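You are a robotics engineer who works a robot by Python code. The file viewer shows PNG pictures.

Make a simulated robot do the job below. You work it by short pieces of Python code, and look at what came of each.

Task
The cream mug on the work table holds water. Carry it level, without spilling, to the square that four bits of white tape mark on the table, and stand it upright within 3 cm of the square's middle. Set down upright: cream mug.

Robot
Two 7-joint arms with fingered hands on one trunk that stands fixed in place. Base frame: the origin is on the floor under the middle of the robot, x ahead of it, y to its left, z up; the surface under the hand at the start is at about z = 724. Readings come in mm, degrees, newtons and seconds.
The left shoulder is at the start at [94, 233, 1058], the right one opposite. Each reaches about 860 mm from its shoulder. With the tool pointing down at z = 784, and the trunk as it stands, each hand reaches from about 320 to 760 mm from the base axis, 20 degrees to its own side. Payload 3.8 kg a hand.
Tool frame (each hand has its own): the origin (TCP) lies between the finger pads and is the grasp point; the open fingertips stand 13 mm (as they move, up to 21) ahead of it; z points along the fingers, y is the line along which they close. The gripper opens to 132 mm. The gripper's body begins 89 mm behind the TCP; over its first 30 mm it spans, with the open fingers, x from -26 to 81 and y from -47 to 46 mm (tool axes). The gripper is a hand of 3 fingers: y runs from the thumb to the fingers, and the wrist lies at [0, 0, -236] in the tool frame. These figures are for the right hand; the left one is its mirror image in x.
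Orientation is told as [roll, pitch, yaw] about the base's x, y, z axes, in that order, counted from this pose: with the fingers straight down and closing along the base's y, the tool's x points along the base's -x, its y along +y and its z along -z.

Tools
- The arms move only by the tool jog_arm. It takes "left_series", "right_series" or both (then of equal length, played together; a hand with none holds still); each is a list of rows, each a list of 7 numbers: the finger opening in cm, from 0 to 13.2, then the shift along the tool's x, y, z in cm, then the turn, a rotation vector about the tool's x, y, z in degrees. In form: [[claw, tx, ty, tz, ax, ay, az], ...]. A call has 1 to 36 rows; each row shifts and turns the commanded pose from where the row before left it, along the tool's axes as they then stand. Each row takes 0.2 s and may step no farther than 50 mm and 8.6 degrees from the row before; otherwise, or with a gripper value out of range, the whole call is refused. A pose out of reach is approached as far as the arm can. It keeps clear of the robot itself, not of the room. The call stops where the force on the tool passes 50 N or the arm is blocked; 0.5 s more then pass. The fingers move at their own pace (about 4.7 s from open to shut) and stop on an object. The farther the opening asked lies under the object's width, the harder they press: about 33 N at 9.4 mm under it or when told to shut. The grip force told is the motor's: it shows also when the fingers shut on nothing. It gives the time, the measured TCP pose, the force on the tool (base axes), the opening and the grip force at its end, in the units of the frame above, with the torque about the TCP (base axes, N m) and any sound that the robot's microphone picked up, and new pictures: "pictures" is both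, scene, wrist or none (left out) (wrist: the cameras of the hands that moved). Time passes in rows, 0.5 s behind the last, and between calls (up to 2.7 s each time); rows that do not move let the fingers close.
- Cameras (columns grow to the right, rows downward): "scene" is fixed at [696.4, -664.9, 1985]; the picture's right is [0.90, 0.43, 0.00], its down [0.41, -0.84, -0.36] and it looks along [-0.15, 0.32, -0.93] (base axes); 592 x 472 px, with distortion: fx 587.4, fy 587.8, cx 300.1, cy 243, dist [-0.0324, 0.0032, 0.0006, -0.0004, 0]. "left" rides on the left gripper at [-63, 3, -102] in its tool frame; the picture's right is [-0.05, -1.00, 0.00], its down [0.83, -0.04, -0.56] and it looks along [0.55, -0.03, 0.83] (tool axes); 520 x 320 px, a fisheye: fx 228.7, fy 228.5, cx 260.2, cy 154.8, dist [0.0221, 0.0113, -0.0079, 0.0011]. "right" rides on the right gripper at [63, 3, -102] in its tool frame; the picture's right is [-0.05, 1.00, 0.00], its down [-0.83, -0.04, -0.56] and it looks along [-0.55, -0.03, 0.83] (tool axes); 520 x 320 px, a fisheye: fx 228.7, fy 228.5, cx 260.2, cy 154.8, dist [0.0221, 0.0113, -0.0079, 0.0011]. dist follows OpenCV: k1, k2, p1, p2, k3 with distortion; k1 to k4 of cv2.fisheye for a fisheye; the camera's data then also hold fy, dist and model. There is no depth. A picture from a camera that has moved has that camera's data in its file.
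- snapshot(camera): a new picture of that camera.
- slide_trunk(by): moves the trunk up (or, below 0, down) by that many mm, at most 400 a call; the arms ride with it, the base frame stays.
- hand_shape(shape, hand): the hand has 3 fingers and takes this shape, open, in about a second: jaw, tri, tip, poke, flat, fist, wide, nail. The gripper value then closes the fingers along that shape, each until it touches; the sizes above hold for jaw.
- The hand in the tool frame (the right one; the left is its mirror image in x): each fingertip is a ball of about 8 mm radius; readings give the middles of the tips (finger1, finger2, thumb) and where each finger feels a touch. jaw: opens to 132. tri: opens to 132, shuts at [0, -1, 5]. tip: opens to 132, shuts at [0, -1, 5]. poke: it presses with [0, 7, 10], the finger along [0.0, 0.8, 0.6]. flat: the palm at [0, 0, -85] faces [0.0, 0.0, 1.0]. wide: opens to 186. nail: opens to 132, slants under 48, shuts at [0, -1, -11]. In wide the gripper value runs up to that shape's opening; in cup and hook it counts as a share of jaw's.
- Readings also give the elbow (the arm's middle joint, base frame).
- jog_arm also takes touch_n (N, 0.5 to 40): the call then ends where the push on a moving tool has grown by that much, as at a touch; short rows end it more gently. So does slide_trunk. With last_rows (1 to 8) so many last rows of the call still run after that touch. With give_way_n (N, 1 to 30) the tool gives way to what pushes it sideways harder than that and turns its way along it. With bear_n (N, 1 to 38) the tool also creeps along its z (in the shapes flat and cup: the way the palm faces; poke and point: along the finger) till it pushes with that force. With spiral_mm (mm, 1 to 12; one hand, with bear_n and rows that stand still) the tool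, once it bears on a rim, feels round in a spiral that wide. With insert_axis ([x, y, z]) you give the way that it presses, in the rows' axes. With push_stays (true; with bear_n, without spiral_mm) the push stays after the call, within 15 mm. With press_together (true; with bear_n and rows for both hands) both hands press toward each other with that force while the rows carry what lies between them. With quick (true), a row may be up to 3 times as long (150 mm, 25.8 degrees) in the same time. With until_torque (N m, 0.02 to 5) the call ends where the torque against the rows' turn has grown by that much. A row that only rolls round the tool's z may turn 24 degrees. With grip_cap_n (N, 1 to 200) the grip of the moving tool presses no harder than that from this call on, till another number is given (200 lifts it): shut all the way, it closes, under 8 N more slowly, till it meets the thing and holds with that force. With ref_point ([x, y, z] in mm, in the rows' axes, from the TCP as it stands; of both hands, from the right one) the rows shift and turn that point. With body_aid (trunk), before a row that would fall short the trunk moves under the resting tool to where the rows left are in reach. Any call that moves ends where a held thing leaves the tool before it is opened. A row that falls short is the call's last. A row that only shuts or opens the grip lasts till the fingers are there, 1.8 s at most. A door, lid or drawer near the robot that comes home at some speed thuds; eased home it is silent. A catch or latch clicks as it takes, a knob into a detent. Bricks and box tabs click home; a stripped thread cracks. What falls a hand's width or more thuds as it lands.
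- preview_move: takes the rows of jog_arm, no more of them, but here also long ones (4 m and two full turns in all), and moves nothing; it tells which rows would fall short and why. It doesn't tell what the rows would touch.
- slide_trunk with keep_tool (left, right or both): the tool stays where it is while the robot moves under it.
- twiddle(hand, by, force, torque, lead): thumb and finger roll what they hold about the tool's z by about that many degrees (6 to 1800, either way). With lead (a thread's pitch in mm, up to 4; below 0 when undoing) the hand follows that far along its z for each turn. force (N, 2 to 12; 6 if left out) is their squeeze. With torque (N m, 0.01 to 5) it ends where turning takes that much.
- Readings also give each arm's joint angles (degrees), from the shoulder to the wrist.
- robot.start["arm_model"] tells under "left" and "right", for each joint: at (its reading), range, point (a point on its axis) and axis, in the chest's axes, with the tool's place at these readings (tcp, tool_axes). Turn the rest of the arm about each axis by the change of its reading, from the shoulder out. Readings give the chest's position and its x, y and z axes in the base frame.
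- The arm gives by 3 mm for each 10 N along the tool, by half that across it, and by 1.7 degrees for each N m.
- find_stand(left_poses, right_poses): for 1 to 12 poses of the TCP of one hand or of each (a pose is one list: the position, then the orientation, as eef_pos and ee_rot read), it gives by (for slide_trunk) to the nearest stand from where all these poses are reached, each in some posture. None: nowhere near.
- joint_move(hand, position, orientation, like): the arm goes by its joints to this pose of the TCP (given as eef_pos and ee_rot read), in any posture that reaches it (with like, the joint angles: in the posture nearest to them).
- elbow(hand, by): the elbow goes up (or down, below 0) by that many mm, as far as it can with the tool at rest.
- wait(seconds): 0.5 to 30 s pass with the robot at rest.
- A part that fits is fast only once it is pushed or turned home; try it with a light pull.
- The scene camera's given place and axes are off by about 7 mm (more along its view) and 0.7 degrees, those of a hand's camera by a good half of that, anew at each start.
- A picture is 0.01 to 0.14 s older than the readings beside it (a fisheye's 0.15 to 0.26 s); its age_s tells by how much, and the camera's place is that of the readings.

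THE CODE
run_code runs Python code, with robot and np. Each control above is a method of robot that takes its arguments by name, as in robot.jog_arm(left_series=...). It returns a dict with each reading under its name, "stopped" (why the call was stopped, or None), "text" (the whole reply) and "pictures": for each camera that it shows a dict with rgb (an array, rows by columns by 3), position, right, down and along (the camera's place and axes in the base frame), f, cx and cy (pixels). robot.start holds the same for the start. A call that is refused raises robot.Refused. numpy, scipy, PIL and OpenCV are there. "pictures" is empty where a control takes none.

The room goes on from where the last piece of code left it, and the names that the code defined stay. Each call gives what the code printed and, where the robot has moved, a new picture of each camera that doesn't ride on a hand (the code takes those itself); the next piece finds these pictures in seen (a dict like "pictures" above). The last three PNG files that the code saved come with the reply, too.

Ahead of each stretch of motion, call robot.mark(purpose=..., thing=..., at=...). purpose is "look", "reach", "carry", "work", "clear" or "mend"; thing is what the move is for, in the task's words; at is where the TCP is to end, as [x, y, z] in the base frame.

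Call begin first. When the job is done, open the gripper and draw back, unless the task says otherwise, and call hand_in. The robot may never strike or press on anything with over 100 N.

Request:
begin()

```text
The code runs in /workdir/runs/start0.
time_s: 0.0
left_eef_pos: [508.1, -9.0, 956.7]
left_ee_rot: [0.0, -0.1, 0.2]
left_force: [-0.3, 0.2, 0.2]
left_moment: [0.03, 0.01, 0.03]
left_grip_width: 132.0
left_gripper_force: 0.0
left_shape: jaw
left_fingertips: [[-12.5, 73.9, 4.8], [12.0, 74.6, 5.6], [0.2, -75.0, 3.5]]
left_joint angles: [125.8, 38.4, -65.5, 84.7, -80.5, 103.1, -13.8]
left_elbow: [412.1, 262.8, 1120.8]
right_eef_pos: [400.2, -395.2, 987.9]
right_ee_rot: [0.0, 0.0, 0.0]
right_force: [0.1, -0.7, 0.3]
right_moment: [-0.01, -0.03, -0.02]
right_grip_width: 131.8
right_gripper_force: 0.0
right_shape: jaw
right_fingertips: [[12.0, 73.9, 5.4], [-12.2, 73.5, 5.2], [-1.0, -75.3, 4.3]]
right_joint angles: [26.9, 111.1, 23.9, 109.5, -64.9, 101.8, 124.4]
right_elbow: [145.0, -535.0, 1150.6]
trunk travel left (down, up): [-350.0, 132.0]
chest position: [46.0, -1.0, 1048.4]
chest axes: [[0.8737, 0.0003, -0.4865], [-0.0004, 1.0, 0.0], [0.4865, 0.0002, 0.8737]]
at 0 s; pictures: scene
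```

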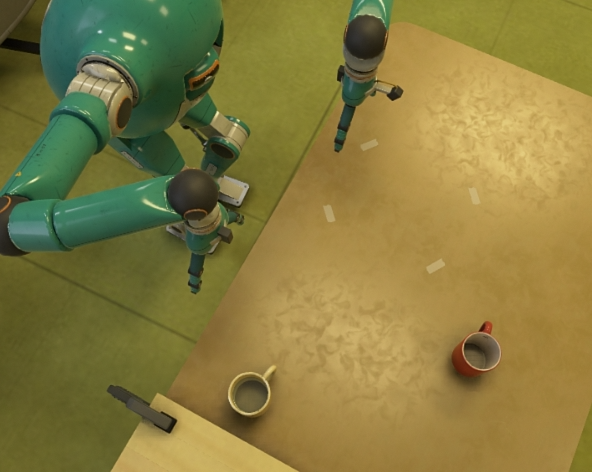

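```python
from PIL import Image
import cv2
print(robot.start.keys())
for k,v in robot.start.items():
    if k not in('pictures','text'): print(k,v)
p=robot.start['pictures']['scene']
print({k:v for k,v in p.items() if k!='rgb'})
im=Image.fromarray(p['rgb'])
im.resize((1184*3//2,944*3//2),Image.LANCZOS).save('scene.png')
im.crop((200,340,310,450)).resize((990,990),Image.BICUBIC).save('mug.png')
```

```text
dict_keys(['stopped', 'text', 'time_s', 'left_eef_pos', 'left_ee_rot', 'left_force', 'left_moment', 'left_grip_width', 'left_gripper_force', 'left_shape', 'left_fingertips', 'left_joint angles', 'left_elbow', 'right_eef_pos', 'right_ee_rot', 'right_force', 'right_moment', 'right_grip_width', 'right_gripper_force', 'right_shape', 'right_fingertips', 'right_joint angles', 'right_elbow', 'trunk travel left (down, up)', 'chest position', 'chest axes', 'pictures', 'arm_model'])
stopped None
time_s 0.0
left_eef_pos [508.1, -9.0, 956.7]
left_ee_rot [0.0, -0.1, 0.2]
left_force [-0.3, 0.2, 0.2]
left_moment [0.03, 0.01, 0.03]
left_grip_width 132.0
left_gripper_force 0.0
left_shape jaw
left_fingertips [[-12.5, 73.9, 4.8], [12.0, 74.6, 5.6], [0.2, -75.0, 3.5]]
left_joint angles [125.8, 38.4, -65.5, 84.7, -80.5, 103.1, -13.8]
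left_elbow [412.1, 262.8, 1120.8]
right_eef_pos [400.2, -395.2, 987.9]
right_ee_rot [0.0, 0.0, 0.0]
right_force [0.1, -0.7, 0.3]
right_moment [-0.01, -0.03, -0.02]
right_grip_width 131.8
right_gripper_force 0.0
right_shape jaw
right_fingertips [[12.0, 73.9, 5.4], [-12.2, 73.5, 5.2], [-1.0, -75.3, 4.3]]
right_joint angles [26.9, 111.1, 23.9, 109.5, -64.9, 101.8, 124.4]
right_elbow [145.0, -535.0, 1150.6]
trunk travel left (down, up) [-350.0, 132.0]
chest position [46.0, -1.0, 1048.4]
chest axes [[0.8737, 0.0003, -0.4865], [-0.0004, 1.0, 0.0], [0.4865, 0.0002, 0.8737]]
arm_model {'left': {'at': [125.82, 38.42, -65.51, 84.73, -80.47, 103.07, -13.8], 'range': [[-66.0, 170.0], [-23.0, 147.0], [-147.0, 147.0], [2.0, 144.0], [-164.0, 164.0], [-115.0, 115.0], [-172.0, 172.0]], 'point': [[20.0, 173.9, 0.0], [36.5, 233.3, 30.9], [109.6, 251.2, 91.6], [281.0, 264.3, 240.9], [312.1, 182.3, 288.4], [331.1, -9.1, 351.4], [357.8, -9.1, 303.3]], 'axis': [[0.0, -0.9553, -0.2955], [-0.5852, -0.2396, 0.7747], [-0.7558, -0.1847, -0.6282], [0.6543, -0.1771, -0.7352], [-0.0939, 0.9457, -0.3113], [0.8483, 0.2396, 0.4721], [-0.4864, 0.0003, 0.8738]], 'slides': [False, False, False, False, False, False, False], 'tcp': [446.0, -9.1, 144.9], 'tool_axes': [[-0.8738, -0.0012, -0.4864], [-0.0009, 1.0, -0.0008], [0.4864, -0.0003, -0.8738]]}, 'right': {'at': [26.93, 111.06, 23.91, 109.5, -64.92, 101.83, 124.38], 'range': [[-66.0, 170.0], [-23.0, 147.0], [-147.0, 147.0], [2.0, 144.0], [-164.0, 164.0], [-115.0, 115.0], [-172.0, 172.0]], 'point': [[20.0, -173.9, 0.0], [29.2, -242.3, 2.1], [26.3, -332.7, 36.2], [38.1, -536.3, 137.4], [101.2, -507.2, 208.9], [223.8, -395.4, 324.7], [250.5, -395.4, 276.7]], 'axis': [[0.0, -0.9553, 0.2955], [-0.8916, -0.1338, -0.4327], [-0.0306, -0.9354, 0.3523], [-0.7744, 0.245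, 0.5833], [0.6059, 0.5527, 0.5722], [-0.4933, 0.8253, -0.2748], [0.4867, 0.0, -0.8736]], 'slides': [False, False, False, False, False, False, False], 'tcp': [338.8, -395.4, 118.2], 'tool_axes': [[-0.8736, 0.0001, -0.4867], [0.0001, 1.0, 0.0001], [0.4867, 0.0, -0.8736]]}}
{'position': array([ 696.4, -664.9, 1985. ]), 'right': array([0.9006, 0.4347, 0.    ]), 'down': array([ 0.4063, -0.8416, -0.3559]), 'along': array([-0.1547,  0.3205, -0.9345]), 'f': 587.4, 'cx': 300.1, 'cy': 243.0, 'fy': 587.8, 'dist': array([-0.0324,  0.0032,  0.0006, -0.0004,  0.    ]), 'model': 'radial', 'age_s': 0.044}
at 0 s; pictures: scene.png, mug.png
```

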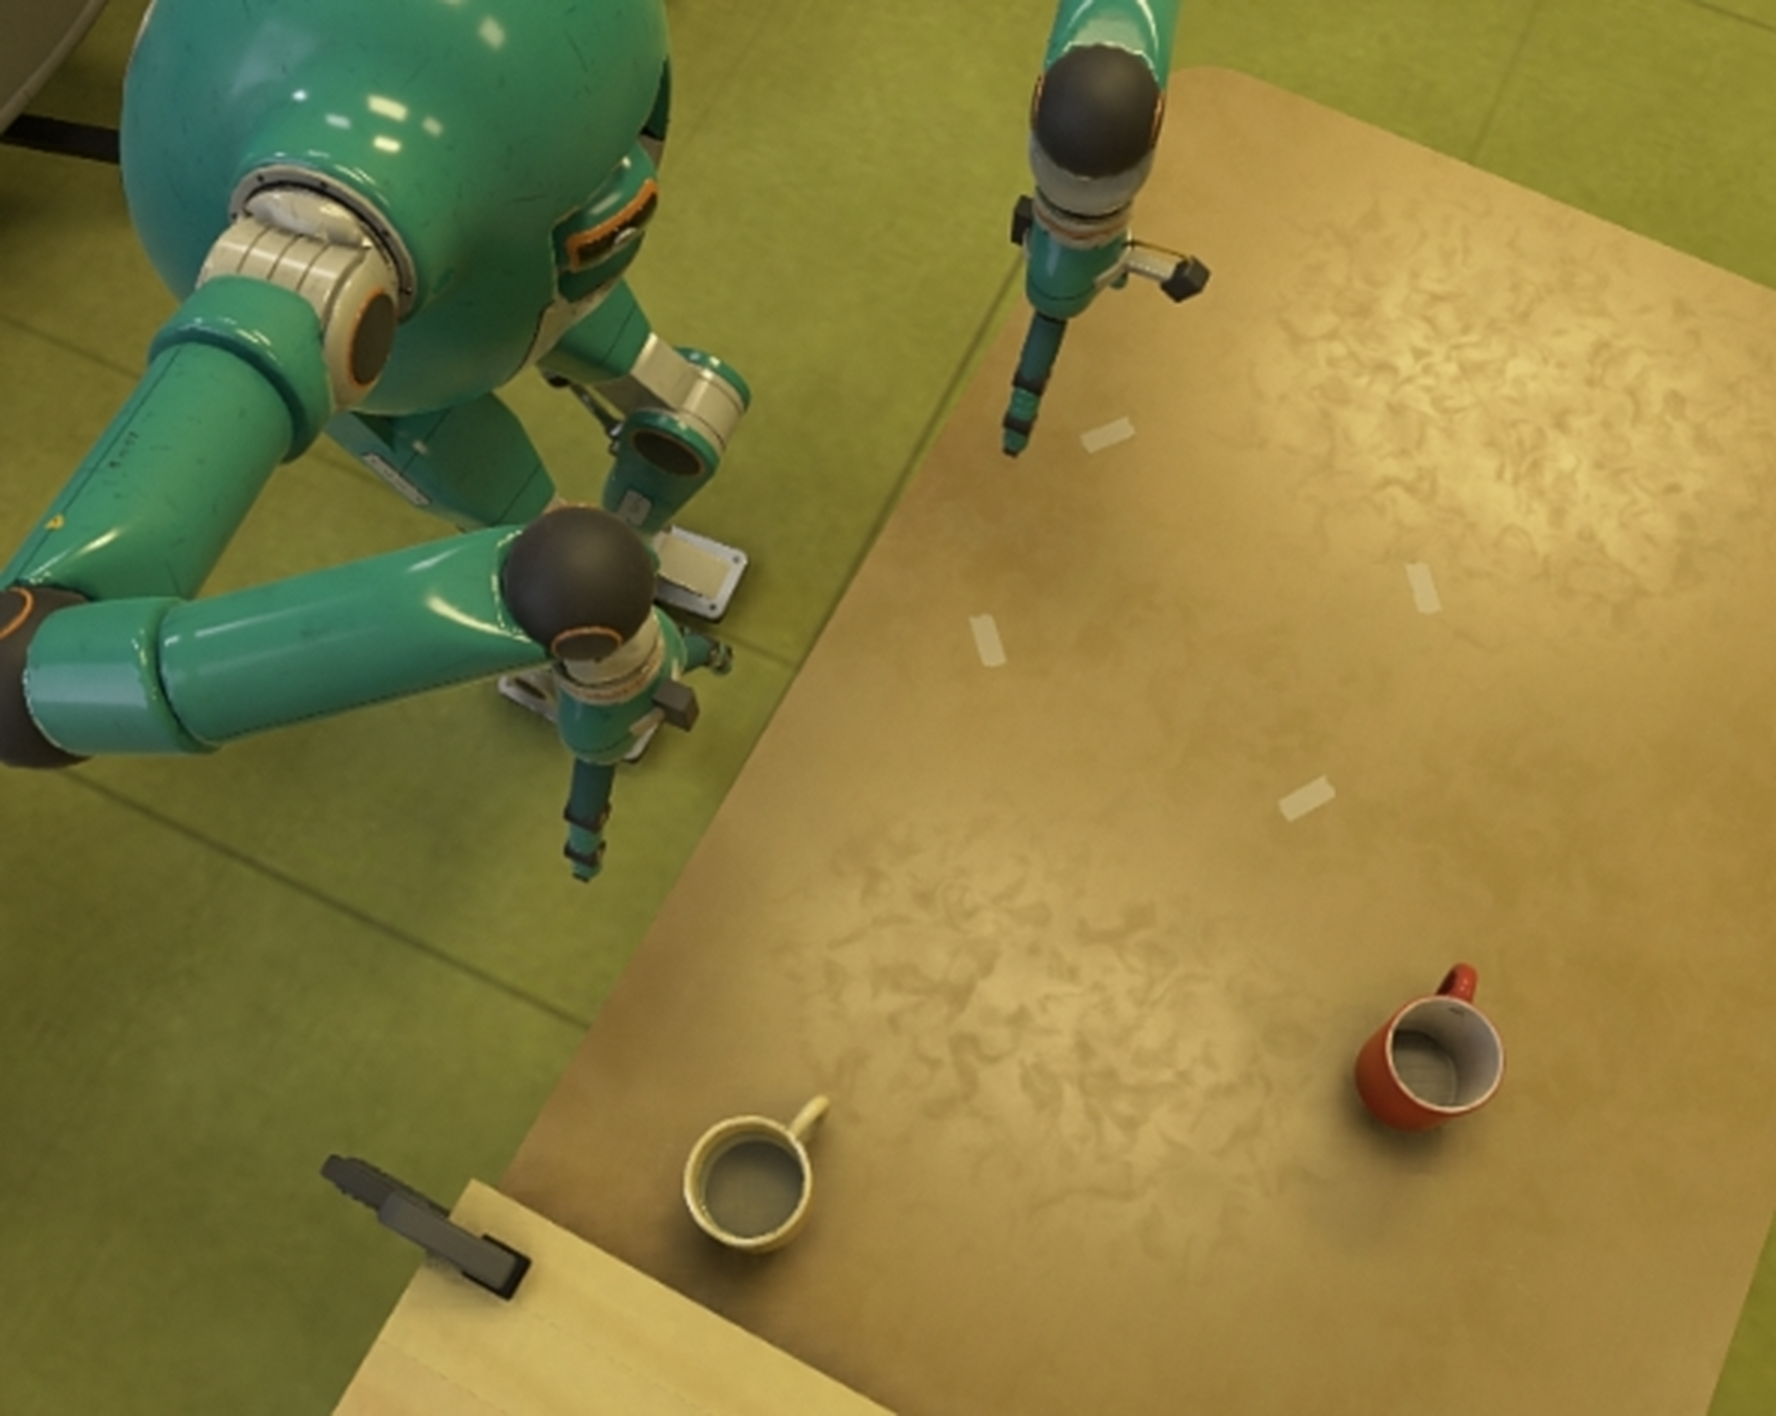

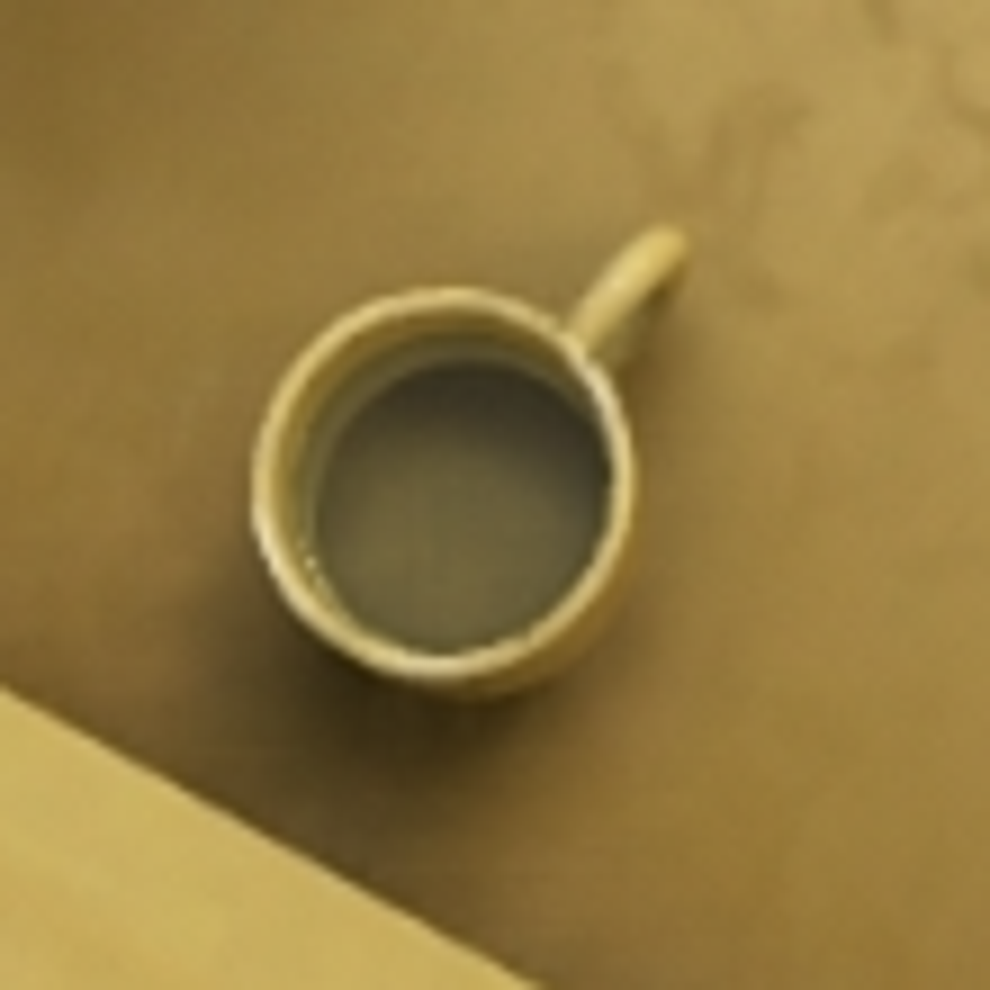

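```python
def ray(p,u,v):
    K=np.array([[p['f'],0,p['cx']],[0,p.get('fy',p['f']),p['cy']],[0,0,1.]])
    pt=np.array([[[u,v]]],float)
    d=np.array(p['dist'],float)
    if len(d)==4: n=cv2.fisheye.undistortPoints(pt,K,d)[0,0]
    else: n=cv2.undistortPoints(pt,K,d)[0,0]
    r=n[0]*np.array(p['right'])+n[1]*np.array(p['down'])+np.array(p['along'])
    return r/np.linalg.norm(r)
def onz(p,u,v,z):
    r=ray(p,u,v);o=np.array(p['position'])
    return o+r*(z-o[2])/r[2]
def proj(p,X):
    X=np.atleast_2d(np.array(X,float))
    K=np.array([[p['f'],0,p['cx']],[0,p.get('fy',p['f']),p['cy']],[0,0,1.]])
    R=np.array([p['right'],p['down'],p['along']])
    Xc=(X-np.array(p['position']))@R.T
    d=np.array(p['dist'],float)
    if len(d)==4: 
        r=np.hypot(Xc[:,0],Xc[:,1]);th=np.arctan2(r,Xc[:,2])
        td=th*(1+d[0]*th**2+d[1]*th**4+d[2]*th**6+d[3]*th**8)
        return np.c_[K[0,0]*td*Xc[:,0]/r+K[0,2],K[1,1]*td*Xc[:,1]/r+K[1,2]]
    return cv2.projectPoints(Xc,np.zeros(3),np.zeros(3),K,d)[0][:,0]
S0=p
tp=[(1108/3,434/3),(987/3,640/3),(1307/3,798/3),(1424/3,588/3)]
T=np.array([onz(S0,u-.33,v-.33,724) for u,v in tp]);print(T,T.mean(0))
for z in (724,800,820): print(z,onz(S0,200+443/9-.5,340+483/9-.5,z),onz(S0,200+253/9-.5,340+483/9-.5,z),onz(S0,200+670/9-.5,340+235/9-.5,z))
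print('red',onz(S0,1445/3,1053/3,820))
for z in (724,760,800):print('board',z,onz(S0,472/3,1180/3,z),onz(S0,895/3,1414/3,z),onz(S0,520/3,1275/3,z))
L0=robot.snapshot(camera='left')['pictures']['left'];R0=robot.snapshot(camera='right')['pictures']['right']
for n,q in(('L',L0),('R',R0)):
    print({k:v for k,v in q.items() if k!='rgb'})
    Image.fromarray(q['rgb']).resize((1560,960),Image.BICUBIC).save(n+'.png')
```

```text
[[ 527.44717403   74.84688761  724.        ]
 [ 515.26668208 -135.62084348  724.        ]
 [ 787.82010823 -148.5421808   724.        ]
 [ 808.52093639   56.2074341   724.        ]] [659.76372518 -38.27717564 724.        ]
724 [ 537.03231374 -582.49448612  724.        ] [ 497.15901668 -601.80769596  724.        ] [ 558.91234609 -508.16302631  724.        ]
800 [ 546.63734479 -587.46103572  800.        ] [ 509.16719648 -605.6102456   800.        ] [ 567.19867575 -517.60950529  800.        ]
820 [ 549.16498454 -588.76802246  820.        ] [ 512.3272438  -606.61091656  820.        ] [ 569.37928881 -520.09542081  820.        ]
red [ 929.17275743 -315.17141193  820.        ]
board 724 [ 364.41787269 -666.67157002  724.        ] [ 697.71742931 -675.55881919  724.        ] [ 426.71134882 -707.41391057  724.        ]
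board 760 [ 373.89555436 -666.62099387  760.        ] [ 697.67981832 -675.254523    760.        ] [ 434.41062832 -706.20019068  760.        ]
board 800 [ 384.42631177 -666.56479815  800.        ] [ 697.63802833 -674.91641613  800.        ] [ 442.96538331 -704.85161303  800.        ]
{'position': array([ 569.3,   -7.3, 1060.1]), 'right': array([ 5.240e-02, -9.987e-01,  2.000e-04]), 'down': array([-0.8305, -0.0435,  0.5554]), 'along': array([-0.5547, -0.0293, -0.8316]), 'f': 228.7, 'cx': 260.2, 'cy': 154.8, 'fy': 228.5, 'dist': array([ 0.0221,  0.0113, -0.0079,  0.0011]), 'model': 'fisheye', 'age_s': 0.201}
{'position': array([ 338.8, -391.1, 1088.5]), 'right': array([5.190e-02, 9.987e-01, 2.000e-04]), 'down': array([ 0.8309, -0.0433,  0.5548]), 'along': array([ 0.5541, -0.0287, -0.832 ]), 'f': 228.7, 'cx': 260.2, 'cy': 154.8, 'fy': 228.5, 'dist': array([ 0.0221,  0.0113, -0.0079,  0.0011]), 'model': 'fisheye', 'age_s': 0.231}
at 0 s; pictures: L.png, R.png
```

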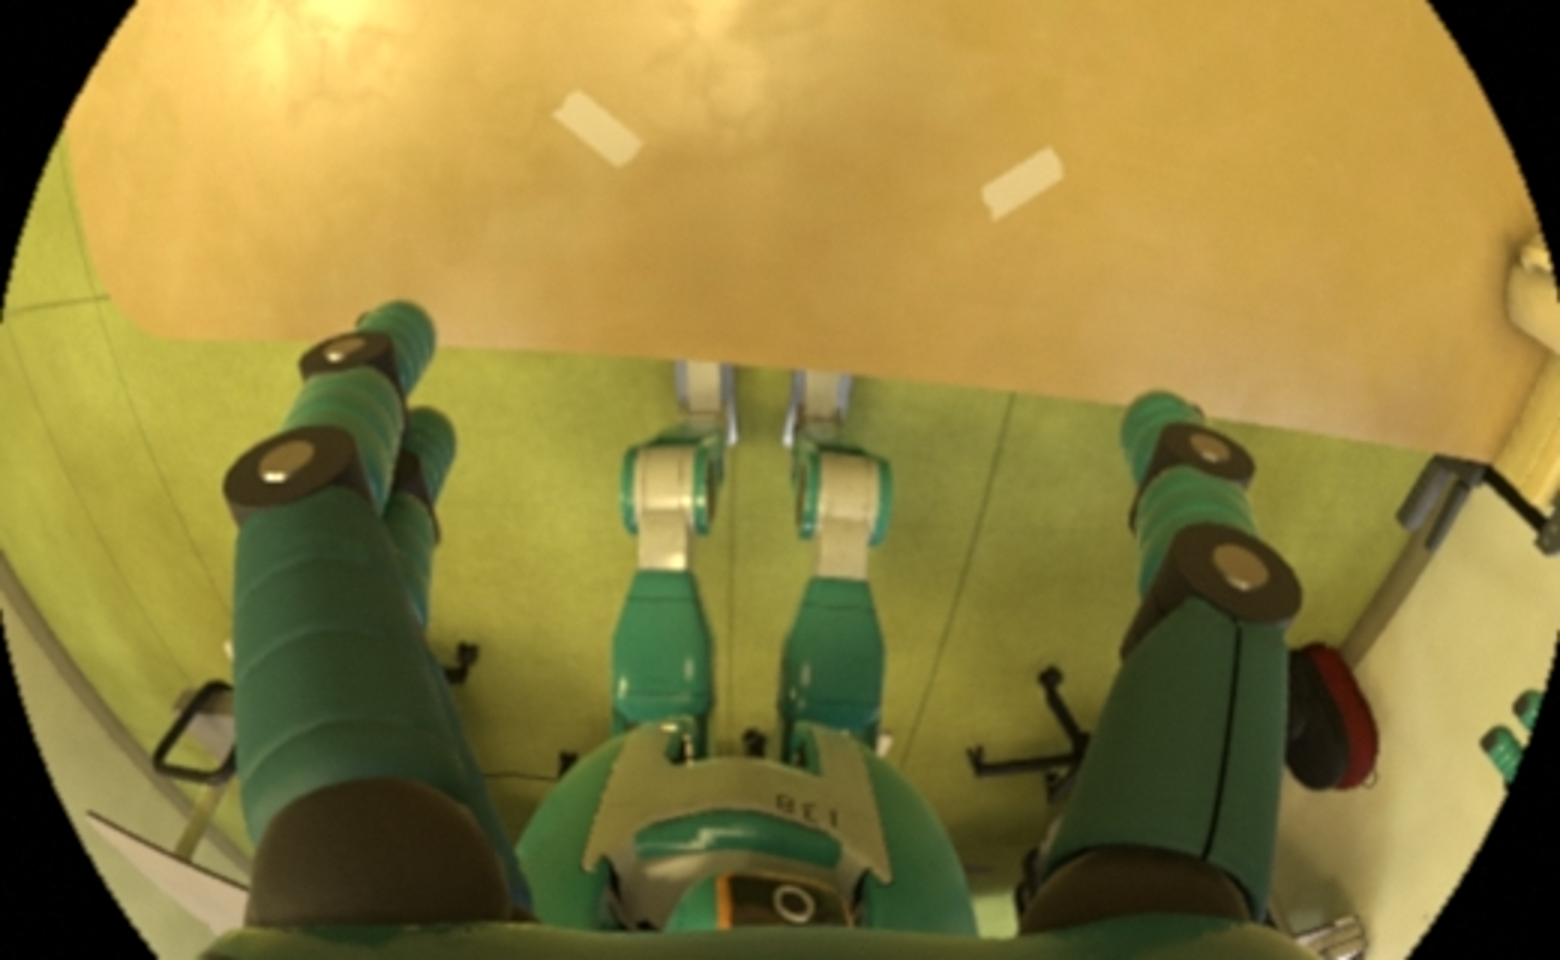

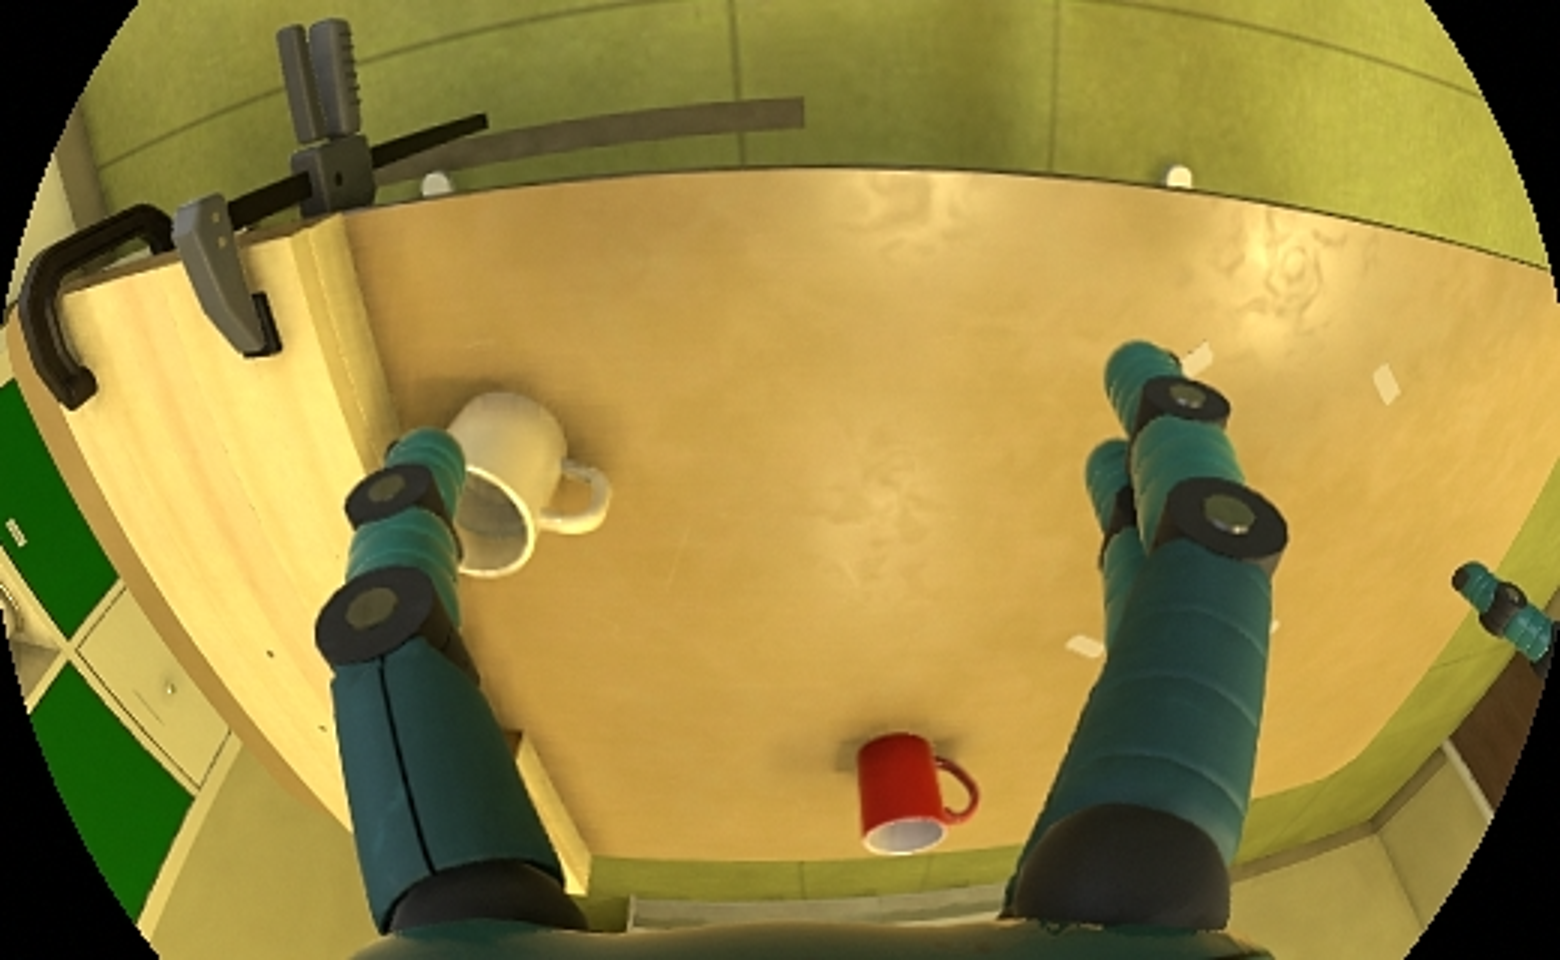

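```python
def tri(obs):
    A=np.zeros((3,3));b=np.zeros(3)
    for p,u,v in obs:
        r=ray(p,u,v);M=np.eye(3)-np.outer(r,r);A+=M;b+=M@p['position']
    X=np.linalg.solve(A,b)
    return X,[np.round(proj(p,X)[0]-[u,v],1) for p,u,v in obs]
np.set_printoptions(precision=1,suppress=True)
f=lambda u,v:(u/3-.33,v/3-.33)
print('L',onz(L0,*f(598,128),724),onz(L0,*f(1022,183),724))
print('R',onz(R0,*f(1386,384),724),onz(R0,*f(1197,360),724),onz(R0,*f(1086,646),724))
print(tri([(S0,*f(1108,434)),(L0,*f(598,128)),(R0,*f(1386,384))]))
print(tri([(S0,*f(987,640)),(L0,*f(1022,183)),(R0,*f(1197,360))]))
print(tri([(S0,*f(1307,798)),(R0,*f(1086,646))]))
print('red rim',tri([(S0,*f(1445,1053)),(R0,*f(904,835))]))
print('board corner',tri([(S0,*f(472,1180)),(R0,*f(292,235))]))
Image.fromarray(R0['rgb']).crop((120,110,220,210)).resize((1000,1000),Image.BICUBIC).save('Rm.png')
```

```text
L [534.7  78.8 724. ] [ 520.3 -129.8  724. ]
R [530.3  66.4 724. ] [ 513.1 -129.   724. ] [ 782.2 -151.4  724. ]
(array([531.7,  78.6, 716.8]), [array([1.9, 0.9]), array([1.4, 1.4]), array([ 1.2, -0.9])])
(array([ 516.2, -130.8,  720.5]), [array([ 1.1, -0.9]), array([-0.5,  2.3]), array([-1.9,  0.6])])
(array([ 788.3, -147.3,  719.1]), [array([-0.1,  0.3]), array([0.3, 0. ])])
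red rim (array([ 930.3, -311.6,  810.6]), [array([ 0.1, -0.2]), array([-0.2, -0. ])])
board corner (array([ 381.5, -663.6,  770.1]), [array([3.2, 0.1]), array([-2.5, -2.5])])
at 0 s; pictures: Rm.png
```

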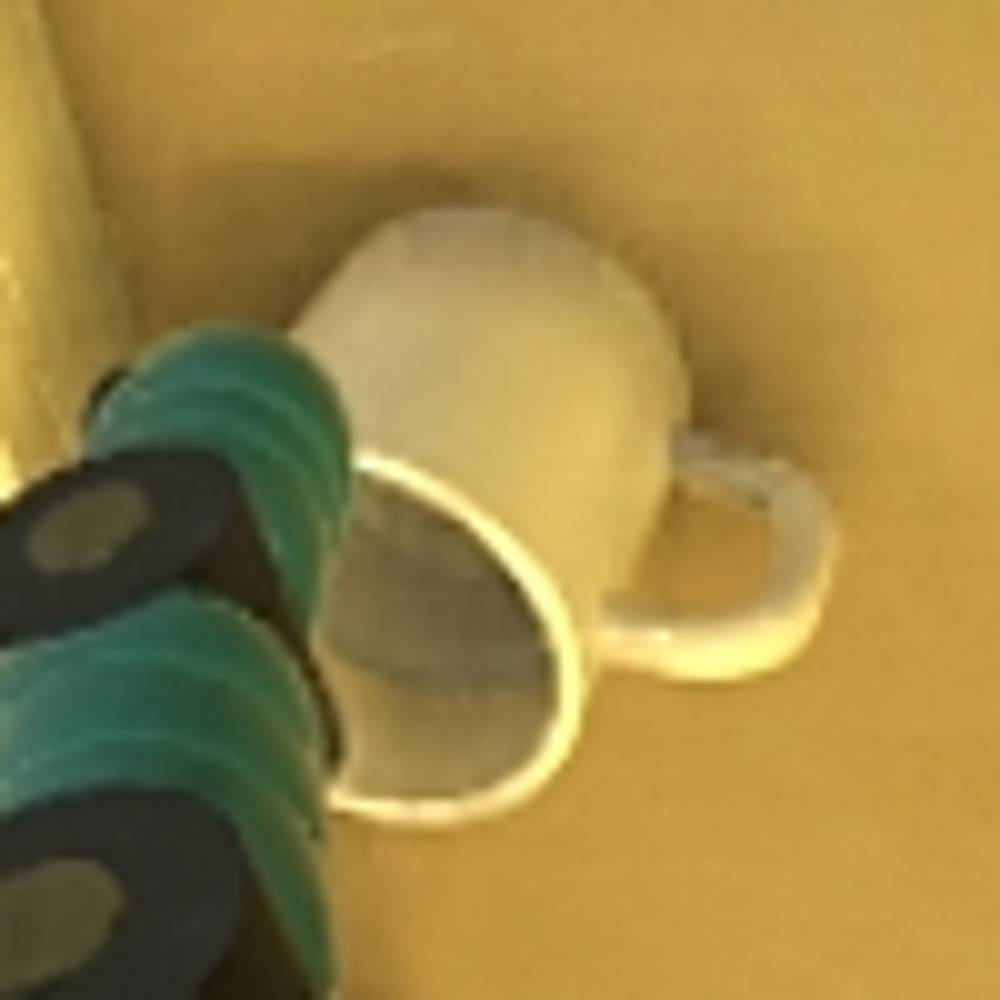

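```python
from scipy.optimize import least_squares
rimR=[(120+u/10-.5,110+v/10-.5) for u,v in [(365,461),(430,487),(490,535),(540,595),(568,660),(568,720),(535,775),(480,805),(420,815),(345,803)]]
rimS=[(200+u/9-.5,340+v/9-.5) for u,v in [(445,297),(520,313),(585,365),(620,450),(620,520),(575,605),(510,652),(440,667),(360,648),(290,585),(262,490),(280,405),(345,328)]]
def res(x):
    o=[]
    for p,pts in((R0,rimR),(S0,rimS)):
        for u,v in pts:
            X=onz(p,u,v,x[2]);o.append(np.hypot(*(X[:2]-x[:2]))-x[3])
    return o
s=least_squares(res,[548,-588,810,40]);print(s.x,s.fun)
def circ(c,r,z,n=90):
    a=np.linspace(0,2*np.pi,n);return np.c_[c[0]+r*np.cos(a),c[1]+r*np.sin(a),np.full(n,z)]
def overlay(p,curves,box,sc,name):
    im=np.array(Image.fromarray(p['rgb']).crop(box).resize(((box[2]-box[0])*sc,(box[3]-box[1])*sc),Image.BICUBIC))
    cols=[(255,0,0),(0,0,255),(0,255,0),(255,0,255),(0,255,255)]
    for i,c in enumerate(curves):
        q=(proj(p,c)+.5-np.array(box[:2]))*sc
        cv2.polylines(im,[q.astype(np.int32)],False,cols[i%5],1)
    Image.fromarray(im).save(name)
x=s.x
cs=[circ(x,x[3]+2,x[2]),circ(x,x[3]+2,722),circ(x,x[3]+2,750)]
overlay(R0,cs,(120,110,220,210),10,'Rm.png');overlay(S0,cs,(200,340,310,450),9,'mug.png')
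print(tri([(S0,200+665/9-.5,340+238/9-.5),(R0,120+80-.5,110+60-.5)]))
```

```text
[ 549.4 -584.7  810.3   40.9] [-2.5 -0.   1.3  3.3  4.9  5.4  4.8  3.2  1.8 -0.6 -3.3 -4.5 -5.2 -5.1
 -3.7 -2.3 -0.9  0.2  1.1  1.6  1.3  0.4 -1.1]
(array([ 566.6, -512.3,  780.4]), [array([ 1.9, -1.3]), array([-2.4, -1.1])])
at 0 s; pictures: Rm.png, mug.png
```

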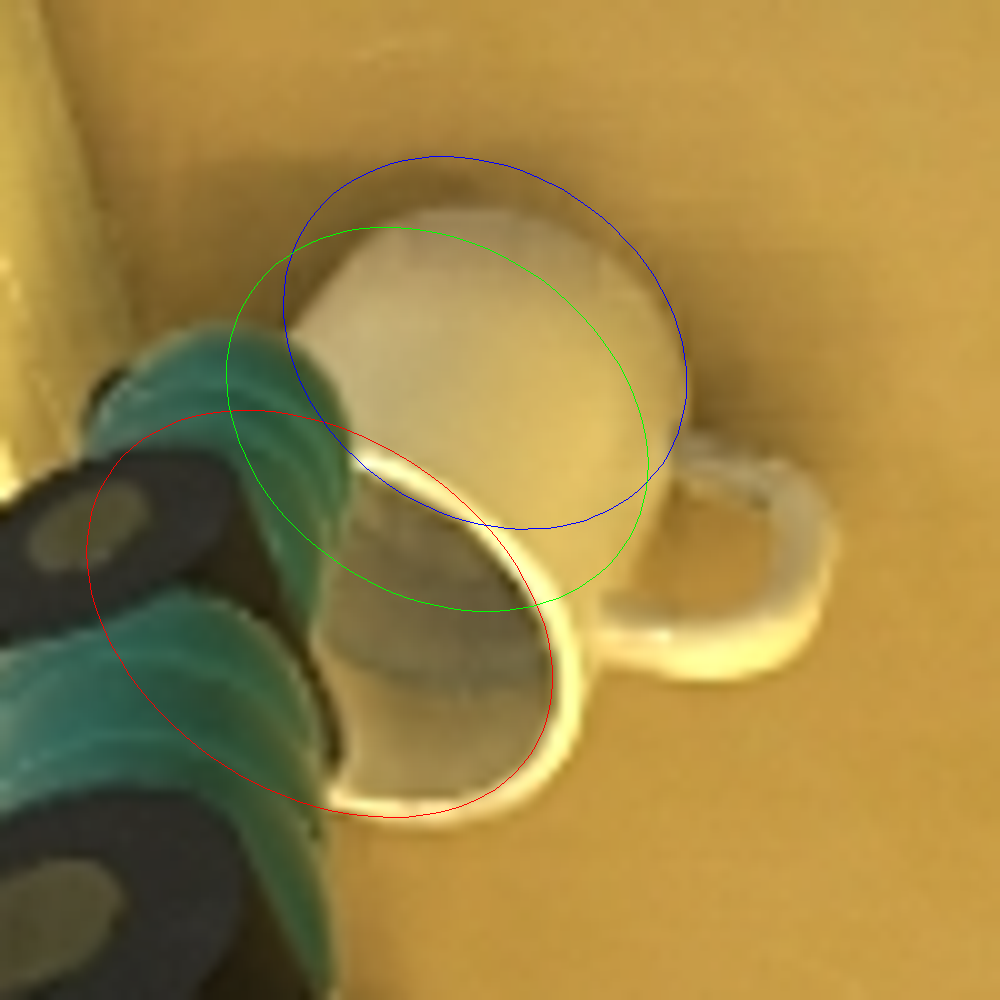

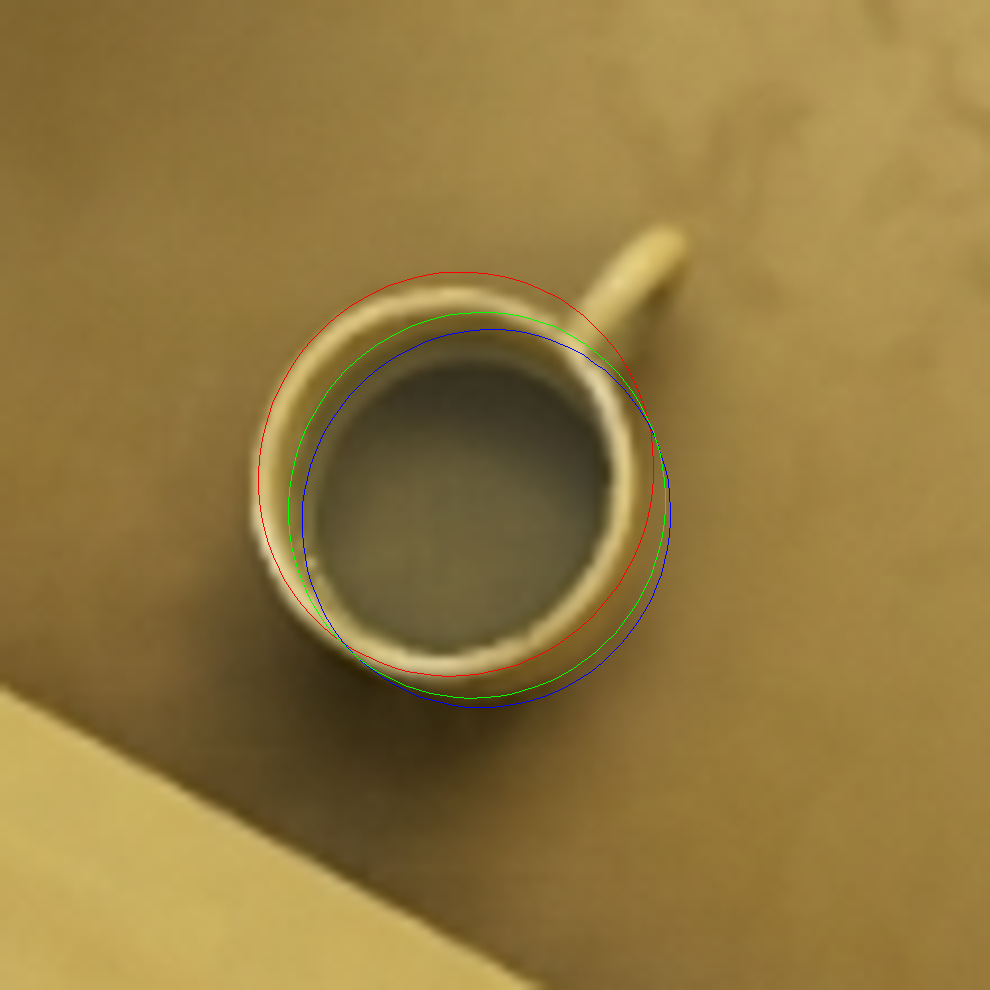

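```python
from scipy.spatial.transform import Rotation as Rot, Slerp
R_0=np.diag([-1.,1,-1])
def Rm(rpy): return Rot.from_euler('xyz',rpy,degrees=True).as_matrix()@R_0
def mj(t): t=np.clip(t,0,1);return 10*t**3-15*t**4+6*t**5
def rows_from(poses,grips):
    out=[]
    for (p0,R0_),(p1,R1),g in zip(poses[:-1],poses[1:],grips):
        d=R0_.T@(p1-p0)/10;a=Rot.from_matrix(R0_.T@R1).as_rotvec(degrees=True)
        out.append([float(g),*map(float,d),*map(float,a)])
    return out
def line(p0,r0,p1,r1,n,g0,g1):
    p0=np.array(p0,float);p1=np.array(p1,float)
    sl=Slerp([0,1],Rot.from_matrix([Rm(r0),Rm(r1)]))
    s=mj(np.linspace(0,1,n+1))
    return rows_from([(p0+(p1-p0)*k,sl(min(k,1)).as_matrix()) for k in s],g0+(g1-g0)*s[1:])
st=robot.start
rr=line(st['right_eef_pos'],st['right_ee_rot'],[550,-582,865],[0,0,70],16,13.2,12.0)
ll=line(st['left_eef_pos'],st['left_ee_rot'],[450,230,965],[0,0,0],16,13.2,13.2)
print(np.abs(rr).max(0),np.abs(ll).max(0))
print(robot.preview_move(left_series=ll,right_series=rr)['text'])
P=[(np.array(q,float),Rm([0,0,70])) for q in ([550,-582,865],[550,-582,785],[550,-582,835],[661,-37,835],[661,-37,783],[661,-37,880])]
ex=rows_from(P,[12]*5)
print(robot.preview_move(left_series=ll+[[13.2,0,0,0,0,0,0]]*5,right_series=rr+ex)['text'])
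print(robot.find_stand(right_poses=[[*map(float,q),0,0,70] for q,_ in P])['text'])
```

```text
[13.2  1.   2.8  1.4  0.   0.   8.1] [13.2  0.7  2.8  0.1  0.   0.   0. ]
every row is in reach
left fingertips at the last pose, as now bent (base frame): [[461.0, 304.0, 962.0], [437.0, 304.0, 962.0], [449.0, 155.0, 963.0]]
right fingertips at the last pose, as now bent (base frame): [[477.0, -568.0, 859.0], [485.0, -546.0, 859.0], [621.0, -608.0, 860.0]]
right hand would fall short: row 19, 20, 21 (row 19: joint 2 at its end (1 is at the shoulder); short by 317.0 mm and 0.0 degrees; another posture of the arm reaches the last pose; with body_aid the robot looks for a place from which the rows are in reach)
left fingertips at the last pose, as now bent (base frame): [[461.0, 304.0, 962.0], [437.0, 304.0, 962.0], [449.0, 155.0, 963.0]]
right fingertips at the last pose, as now bent (base frame): [[588.0, -23.0, 874.0], [596.0, -1.0, 874.0], [732.0, -63.0, 875.0]]
by: None
at 0 s; pictures: scene
```

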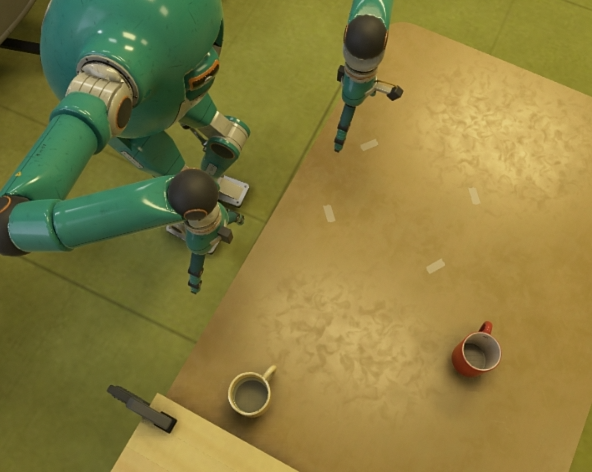

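```python
AM=st['arm_model']['right']
CH=np.array(st['chest axes']).T;CP=np.array(st['chest position'])
def fk(q,CH=CH,CP=CP,AM=AM):
    R=np.eye(3);t=np.zeros(3);pts=[]
    for i in range(7):
        a=np.array(AM['axis'][i]);a/=np.linalg.norm(a);pt=np.array(AM['point'][i])
        pts.append(CH@(R@pt+t)+CP)
        Ri=Rot.from_rotvec(a*np.radians(q[i]-AM['at'][i])).as_matrix()
        t=R@(pt-Ri@pt)+t;R=R@Ri
    return CH@(R@np.array(AM['tcp'])+t)+CP,CH@R@np.array(AM['tool_axes']).T,np.array(pts)
np.set_printoptions(precision=2,suppress=True,linewidth=160)
print(fk(AM['at']))
for q,_ in P: print(q,robot.find_stand(right_poses=[[*map(float,q),0,0,70]])['text'])
```

```text
(array([ 399.67, -396.27,  986.85]), array([[-1., -0.,  0.],
       [-0.,  1., -0.],
       [-0.,  0., -1.]]), array([[  63.54, -174.89, 1038.67],
       [  72.63, -243.29, 1036.03],
       [  86.72, -333.68, 1067.23],
       [ 146.35, -537.26, 1149.91],
       [ 236.25, -508.13, 1181.68],
       [ 399.66, -396.27, 1223.21],
       [ 399.63, -396.27, 1168.28]]))
[ 550. -582.  865.] by: 0.0
[ 550. -582.  785.] by: -100.0
[ 550. -582.  835.] by: 0.0
[661. -37. 835.] by: None
[661. -37. 783.] by: None
[661. -37. 880.] by: None
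at 0 s; pictures: scene
```

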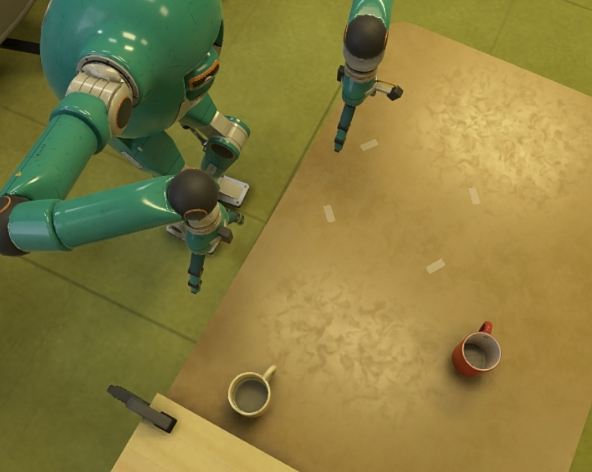

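```python
RG=np.array(AM['range'])
def ik(pos,R,q0,w=0.02,CH=CH,CP=CP,mar=3):
    def r(q):
        p_,R_,_=fk(q,CH,CP)
        return np.r_[p_-pos,3*Rot.from_matrix(R_@R.T).as_rotvec(degrees=True),w*(q-q0)]
    s=least_squares(r,np.clip(q0,RG[:,0]+mar+.1,RG[:,1]-mar-.1),bounds=(RG[:,0]+mar,RG[:,1]-mar))
    return s.x,np.linalg.norm(s.fun[:6])
q=np.array(AM['at'])
way=[(np.array(st['right_eef_pos']),0)]+[(a,70) for a,_ in P]
for (a,ya),(b,yb) in zip(way[:-1],way[1:]):
    n=max(1,int(np.linalg.norm(b-a)/60))
    for k in np.linspace(0,1,n+1)[1:]:
        q,e=ik(a+(b-a)*k,Rm([0,0,ya+(yb-ya)*k]),q)
        print(a+(b-a)*k,q.round(),round(e,1),fk(q)[2][3].round())
for yaw in (0,30,70,100,130,160,-150,-106,-60):
    print(yaw,[robot.find_stand(right_poses=[[*pp,0,0,yaw]])['text'] for pp in ([550,-582,785],[661,-37,785],[640,-50,785],[661,-137,785],[661,-237,785])])
```

```text
[ 437.65 -441.9   957.17] [ 17. 116.  21.  99. -66.  93.  95.] 0.0 [ 153. -528. 1167.]
[ 475.1  -488.6   926.45] [  0. 123.  23.  86. -61.  82.  64.] 0.0 [ 178. -508. 1188.]
[ 512.55 -535.3   895.73] [-21. 131.  29.  68. -51.  76.  32.] 0.0 [ 223. -484. 1184.]
[ 550. -582.  865.] [-47. 141.  38.  39. -39.  79.  -2.] 0.0 [ 282. -455. 1138.]
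[ 550. -582.  785.] [-58. 143.  40.  39. -34.  70.  -3.] 0.0 [ 292. -454. 1102.]
[ 550. -582.  835.] [-51. 141.  39.  40. -37.  75.  -2.] 0.0 [ 284. -456. 1126.]
[ 562.33 -521.44  835.  ] [-43. 142.  37.  53. -42.  71.   9.] 0.0 [ 283. -449. 1149.]
[ 574.67 -460.89  835.  ] [-40. 144.  40.  61. -45.  69.  19.] 0.0 [ 290. -436. 1159.]
[ 587.   -400.33  835.  ] [-49. 144.  62.  64. -60.  74.  32.] 0.0 [ 298. -435. 1140.]
[ 599.33 -339.78  835.  ] [-63. 144.  89.  70. -77.  79.  44.] 10.1 [ 302. -441. 1107.]
[ 611.67 -279.22  835.  ] [-62. 144.  90.  79. -78.  73.  53.] 31.0 [ 302. -440. 1110.]
[ 624.   -218.67  835.  ] [-62. 144.  90.  86. -80.  66.  61.] 56.3 [ 302. -440. 1112.]
[ 636.33 -158.11  835.  ] [-61. 144.  90.  92. -82.  58.  67.] 85.4 [ 302. -440. 1112.]
[648.67 -97.56 835.  ] [-62. 144.  90.  96. -84.  50.  72.] 118.2 [ 302. -440. 1111.]
[661. -37. 835.] [-62. 144.  90. 100. -86.  43.  77.] 154.5 [ 302. -440. 1110.]
[661. -37. 783.] [-63. 144.  85. 101. -89.  37.  78.] 164.2 [ 302. -442. 1104.]
[661. -37. 880.] [-57. 144.  90.  99. -82.  46.  76.] 149.2 [ 301. -436. 1126.]
0 ['by: -100.0', 'by: None', 'by: -100.0', 'by: -100.0', 'by: -100.0']
30 ['by: -100.0', 'by: None', 'by: -100.0', 'by: -100.0', 'by: -100.0']
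70 ['by: -100.0', 'by: None', 'by: -100.0', 'by: -100.0', 'by: -100.0']
100 ['by: -100.0', 'by: None', 'by: -100.0', 'by: -100.0', 'by: -100.0']
130 ['by: -100.0', 'by: None', 'by: -100.0', 'by: -100.0', 'by: -100.0']
160 ['by: -100.0', 'by: None', 'by: -100.0', 'by: -100.0', 'by: -100.0']
-150 ['by: -100.0', 'by: None', 'by: -100.0', 'by: -100.0', 'by: -100.0']
-106 ['by: -100.0', 'by: None', 'by: -100.0', 'by: -100.0', 'by: -100.0']
-60 ['by: -100.0', 'by: None', 'by: -100.0', 'by: -100.0', 'by: -100.0']
at 0 s; pictures: scene
```

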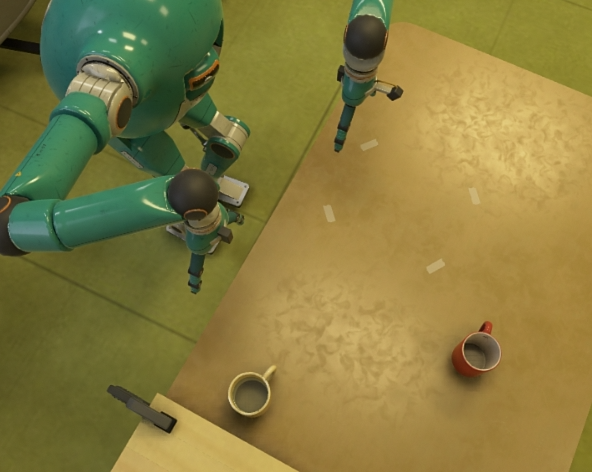

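```python
print('clamp top',tri([(S0,*f(383,1210)),(R0,*f(196,210))]),tri([(S0,*f(512,1275)),(R0,*f(258,345))]))
M=np.array([550,-582,785.]);G=np.array([661,-37,785.])
print(Rm([0,-20,45]))
def plan(th,y0,y1):
    Ra=Rm([0,-th,y0]);Rb=Rm([0,-th,y1])
    up=np.array([0,0,1.])
    P=[(np.array(st['right_eef_pos']),Rm(st['right_ee_rot'])),(M+80*up,Ra),(M,Ra),(M+50*up,Ra),((M+G)/2+50*up,Rm([0,-th,(y0+y1)/2])),(G+50*up,Rb),(G,Rb),(G-100*Rb[:,2],Rb)]
    r=rows_from(P,[12]*7)
    l=[[13.2,5.8,23.9,-.8,0,0,0]]+[[13.2,0,0,0,0,0,0]]*6
    return robot.preview_move(left_series=l,right_series=r)['text'].split('\n')[0]
for th,y0,y1 in [(15,45,30),(25,45,30),(35,40,30),(20,-70,0),(35,-70,0),(-20,110,180),(-35,110,180)]:
    print(th,y0,y1,plan(th,y0,y1))
rng=np.random.default_rng(0)
for pos,R in((M,Rm([0,-20,45])),(G,Rm([0,-20,35]))):
    sol=[]
    for i in range(30):
        q,e=ik(pos,R,rng.uniform(RG[:,0],RG[:,1]),w=.005)
        if e<1 and q[5]>0: sol.append(np.r_[q,fk(q)[2][3]])
    sol=np.array(sol);print(sol[np.argsort(sol[:,0])].round())
```

```text
clamp top (array([ 348.07, -705.9 ,  796.66]), [array([4.3, 0.6]), array([-3.2, -3.6])]) (array([ 438.51, -704.78,  782.44]), [array([ 2.9, -0.1]), array([-2.3, -1.9])])
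[[-0.66 -0.71  0.24]
 [-0.66  0.71  0.24]
 [-0.34 -0.   -0.94]]
15 45 30 every row is in reach
25 45 30 every row is in reach
35 40 30 every row is in reach
20 -70 0 right hand would fall short: row 5, 6, 7 (row 5: joint 2, 7 at its end (1 is at the shoulder); short by 250.0 mm and 31.0 degrees; the last pose is in reach with the trunk moved by 100.0 mm; with body_aid the robot looks for a place from which the rows are in reach)
35 -70 0 every row is in reach
-20 110 180 right hand would fall short: row 5, 6, 7 (row 5: joint 2 at its end (1 is at the shoulder); short by 254.0 mm and 32.0 degrees; the last pose is in reach with the trunk moved by 100.0 mm; with body_aid the robot looks for a place from which the rows are in reach)
-35 110 180 right hand would fall short: row 5, 6, 7 (row 5: joint 1, 2 at its end (1 is at the shoulder); short by 239.0 mm and 30.0 degrees; the last pose is in reach with the trunk moved by 50.0 mm; with body_aid the robot looks for a place from which the rows are in reach)
[[ -63.  132.   48.   45.  -20.   62.    9.  249. -494. 1102.]
 [ -50.  144.    4.   46.   20.   62.   -7.  285. -457. 1121.]
 [  53.   76.   -1.   57.  -97.   90.   29.  218. -527.  969.]
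 [  53.   77.   -3.   57.  -94.   89.   30.  217. -529.  974.]
 [  54.   69.   11.   57. -109.   97.   28.  228. -515.  944.]
 [  54.   69.   12.   57. -110.   97.   28.  230. -513.  942.]
 [  57.   62.   23.   57. -124.  104.   24.  246. -495.  920.]
 [  61.   56.   33.   58. -137.  110.   20.  264. -475.  906.]
 [  78.   93.  -64.   59.  -57.   68.   24.  218. -535. 1064.]
 [  90.   95.  -83.   59.  -50.   65.   22.  224. -531. 1081.]
 [  96.   38.   92.   59.  134.  108.  -23.  379. -365.  971.]
 [ 100.   39.   97.   59.  127.  105.  -26.  384. -361.  986.]
 [ 124.   50.  136.   58.   78.   78.  -32.  378. -381. 1105.]
 [ 128.   89. -142.   58.  -22.   57.    9.  254. -506. 1128.]
 [ 128.   55.  144.   58.   67.   72.  -30.  366. -395. 1124.]]
[[  83.    9.   -5.   74. -161.  104.   83.  357. -197.  866.]
 [  88.  -13.   30.   75.  161.  104.   58.  325.  -89.  879.]
 [  93.  -20.   45.   75.  149.  100.   50.  317.  -57.  901.]
 [  93.  -20.   45.   75.  149.  100.   49.  317.  -56.  901.]
 [ 105.   42.  -67.   75. -105.   72.  112.  404. -314. 1009.]
 [ 129.   42. -110.   75.  -75.   46.  112.  406. -285. 1122.]
 [ 145.   30. -144.   75.  -31.   29.   91.  390. -210. 1185.]]
at 0 s; pictures: scene
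```

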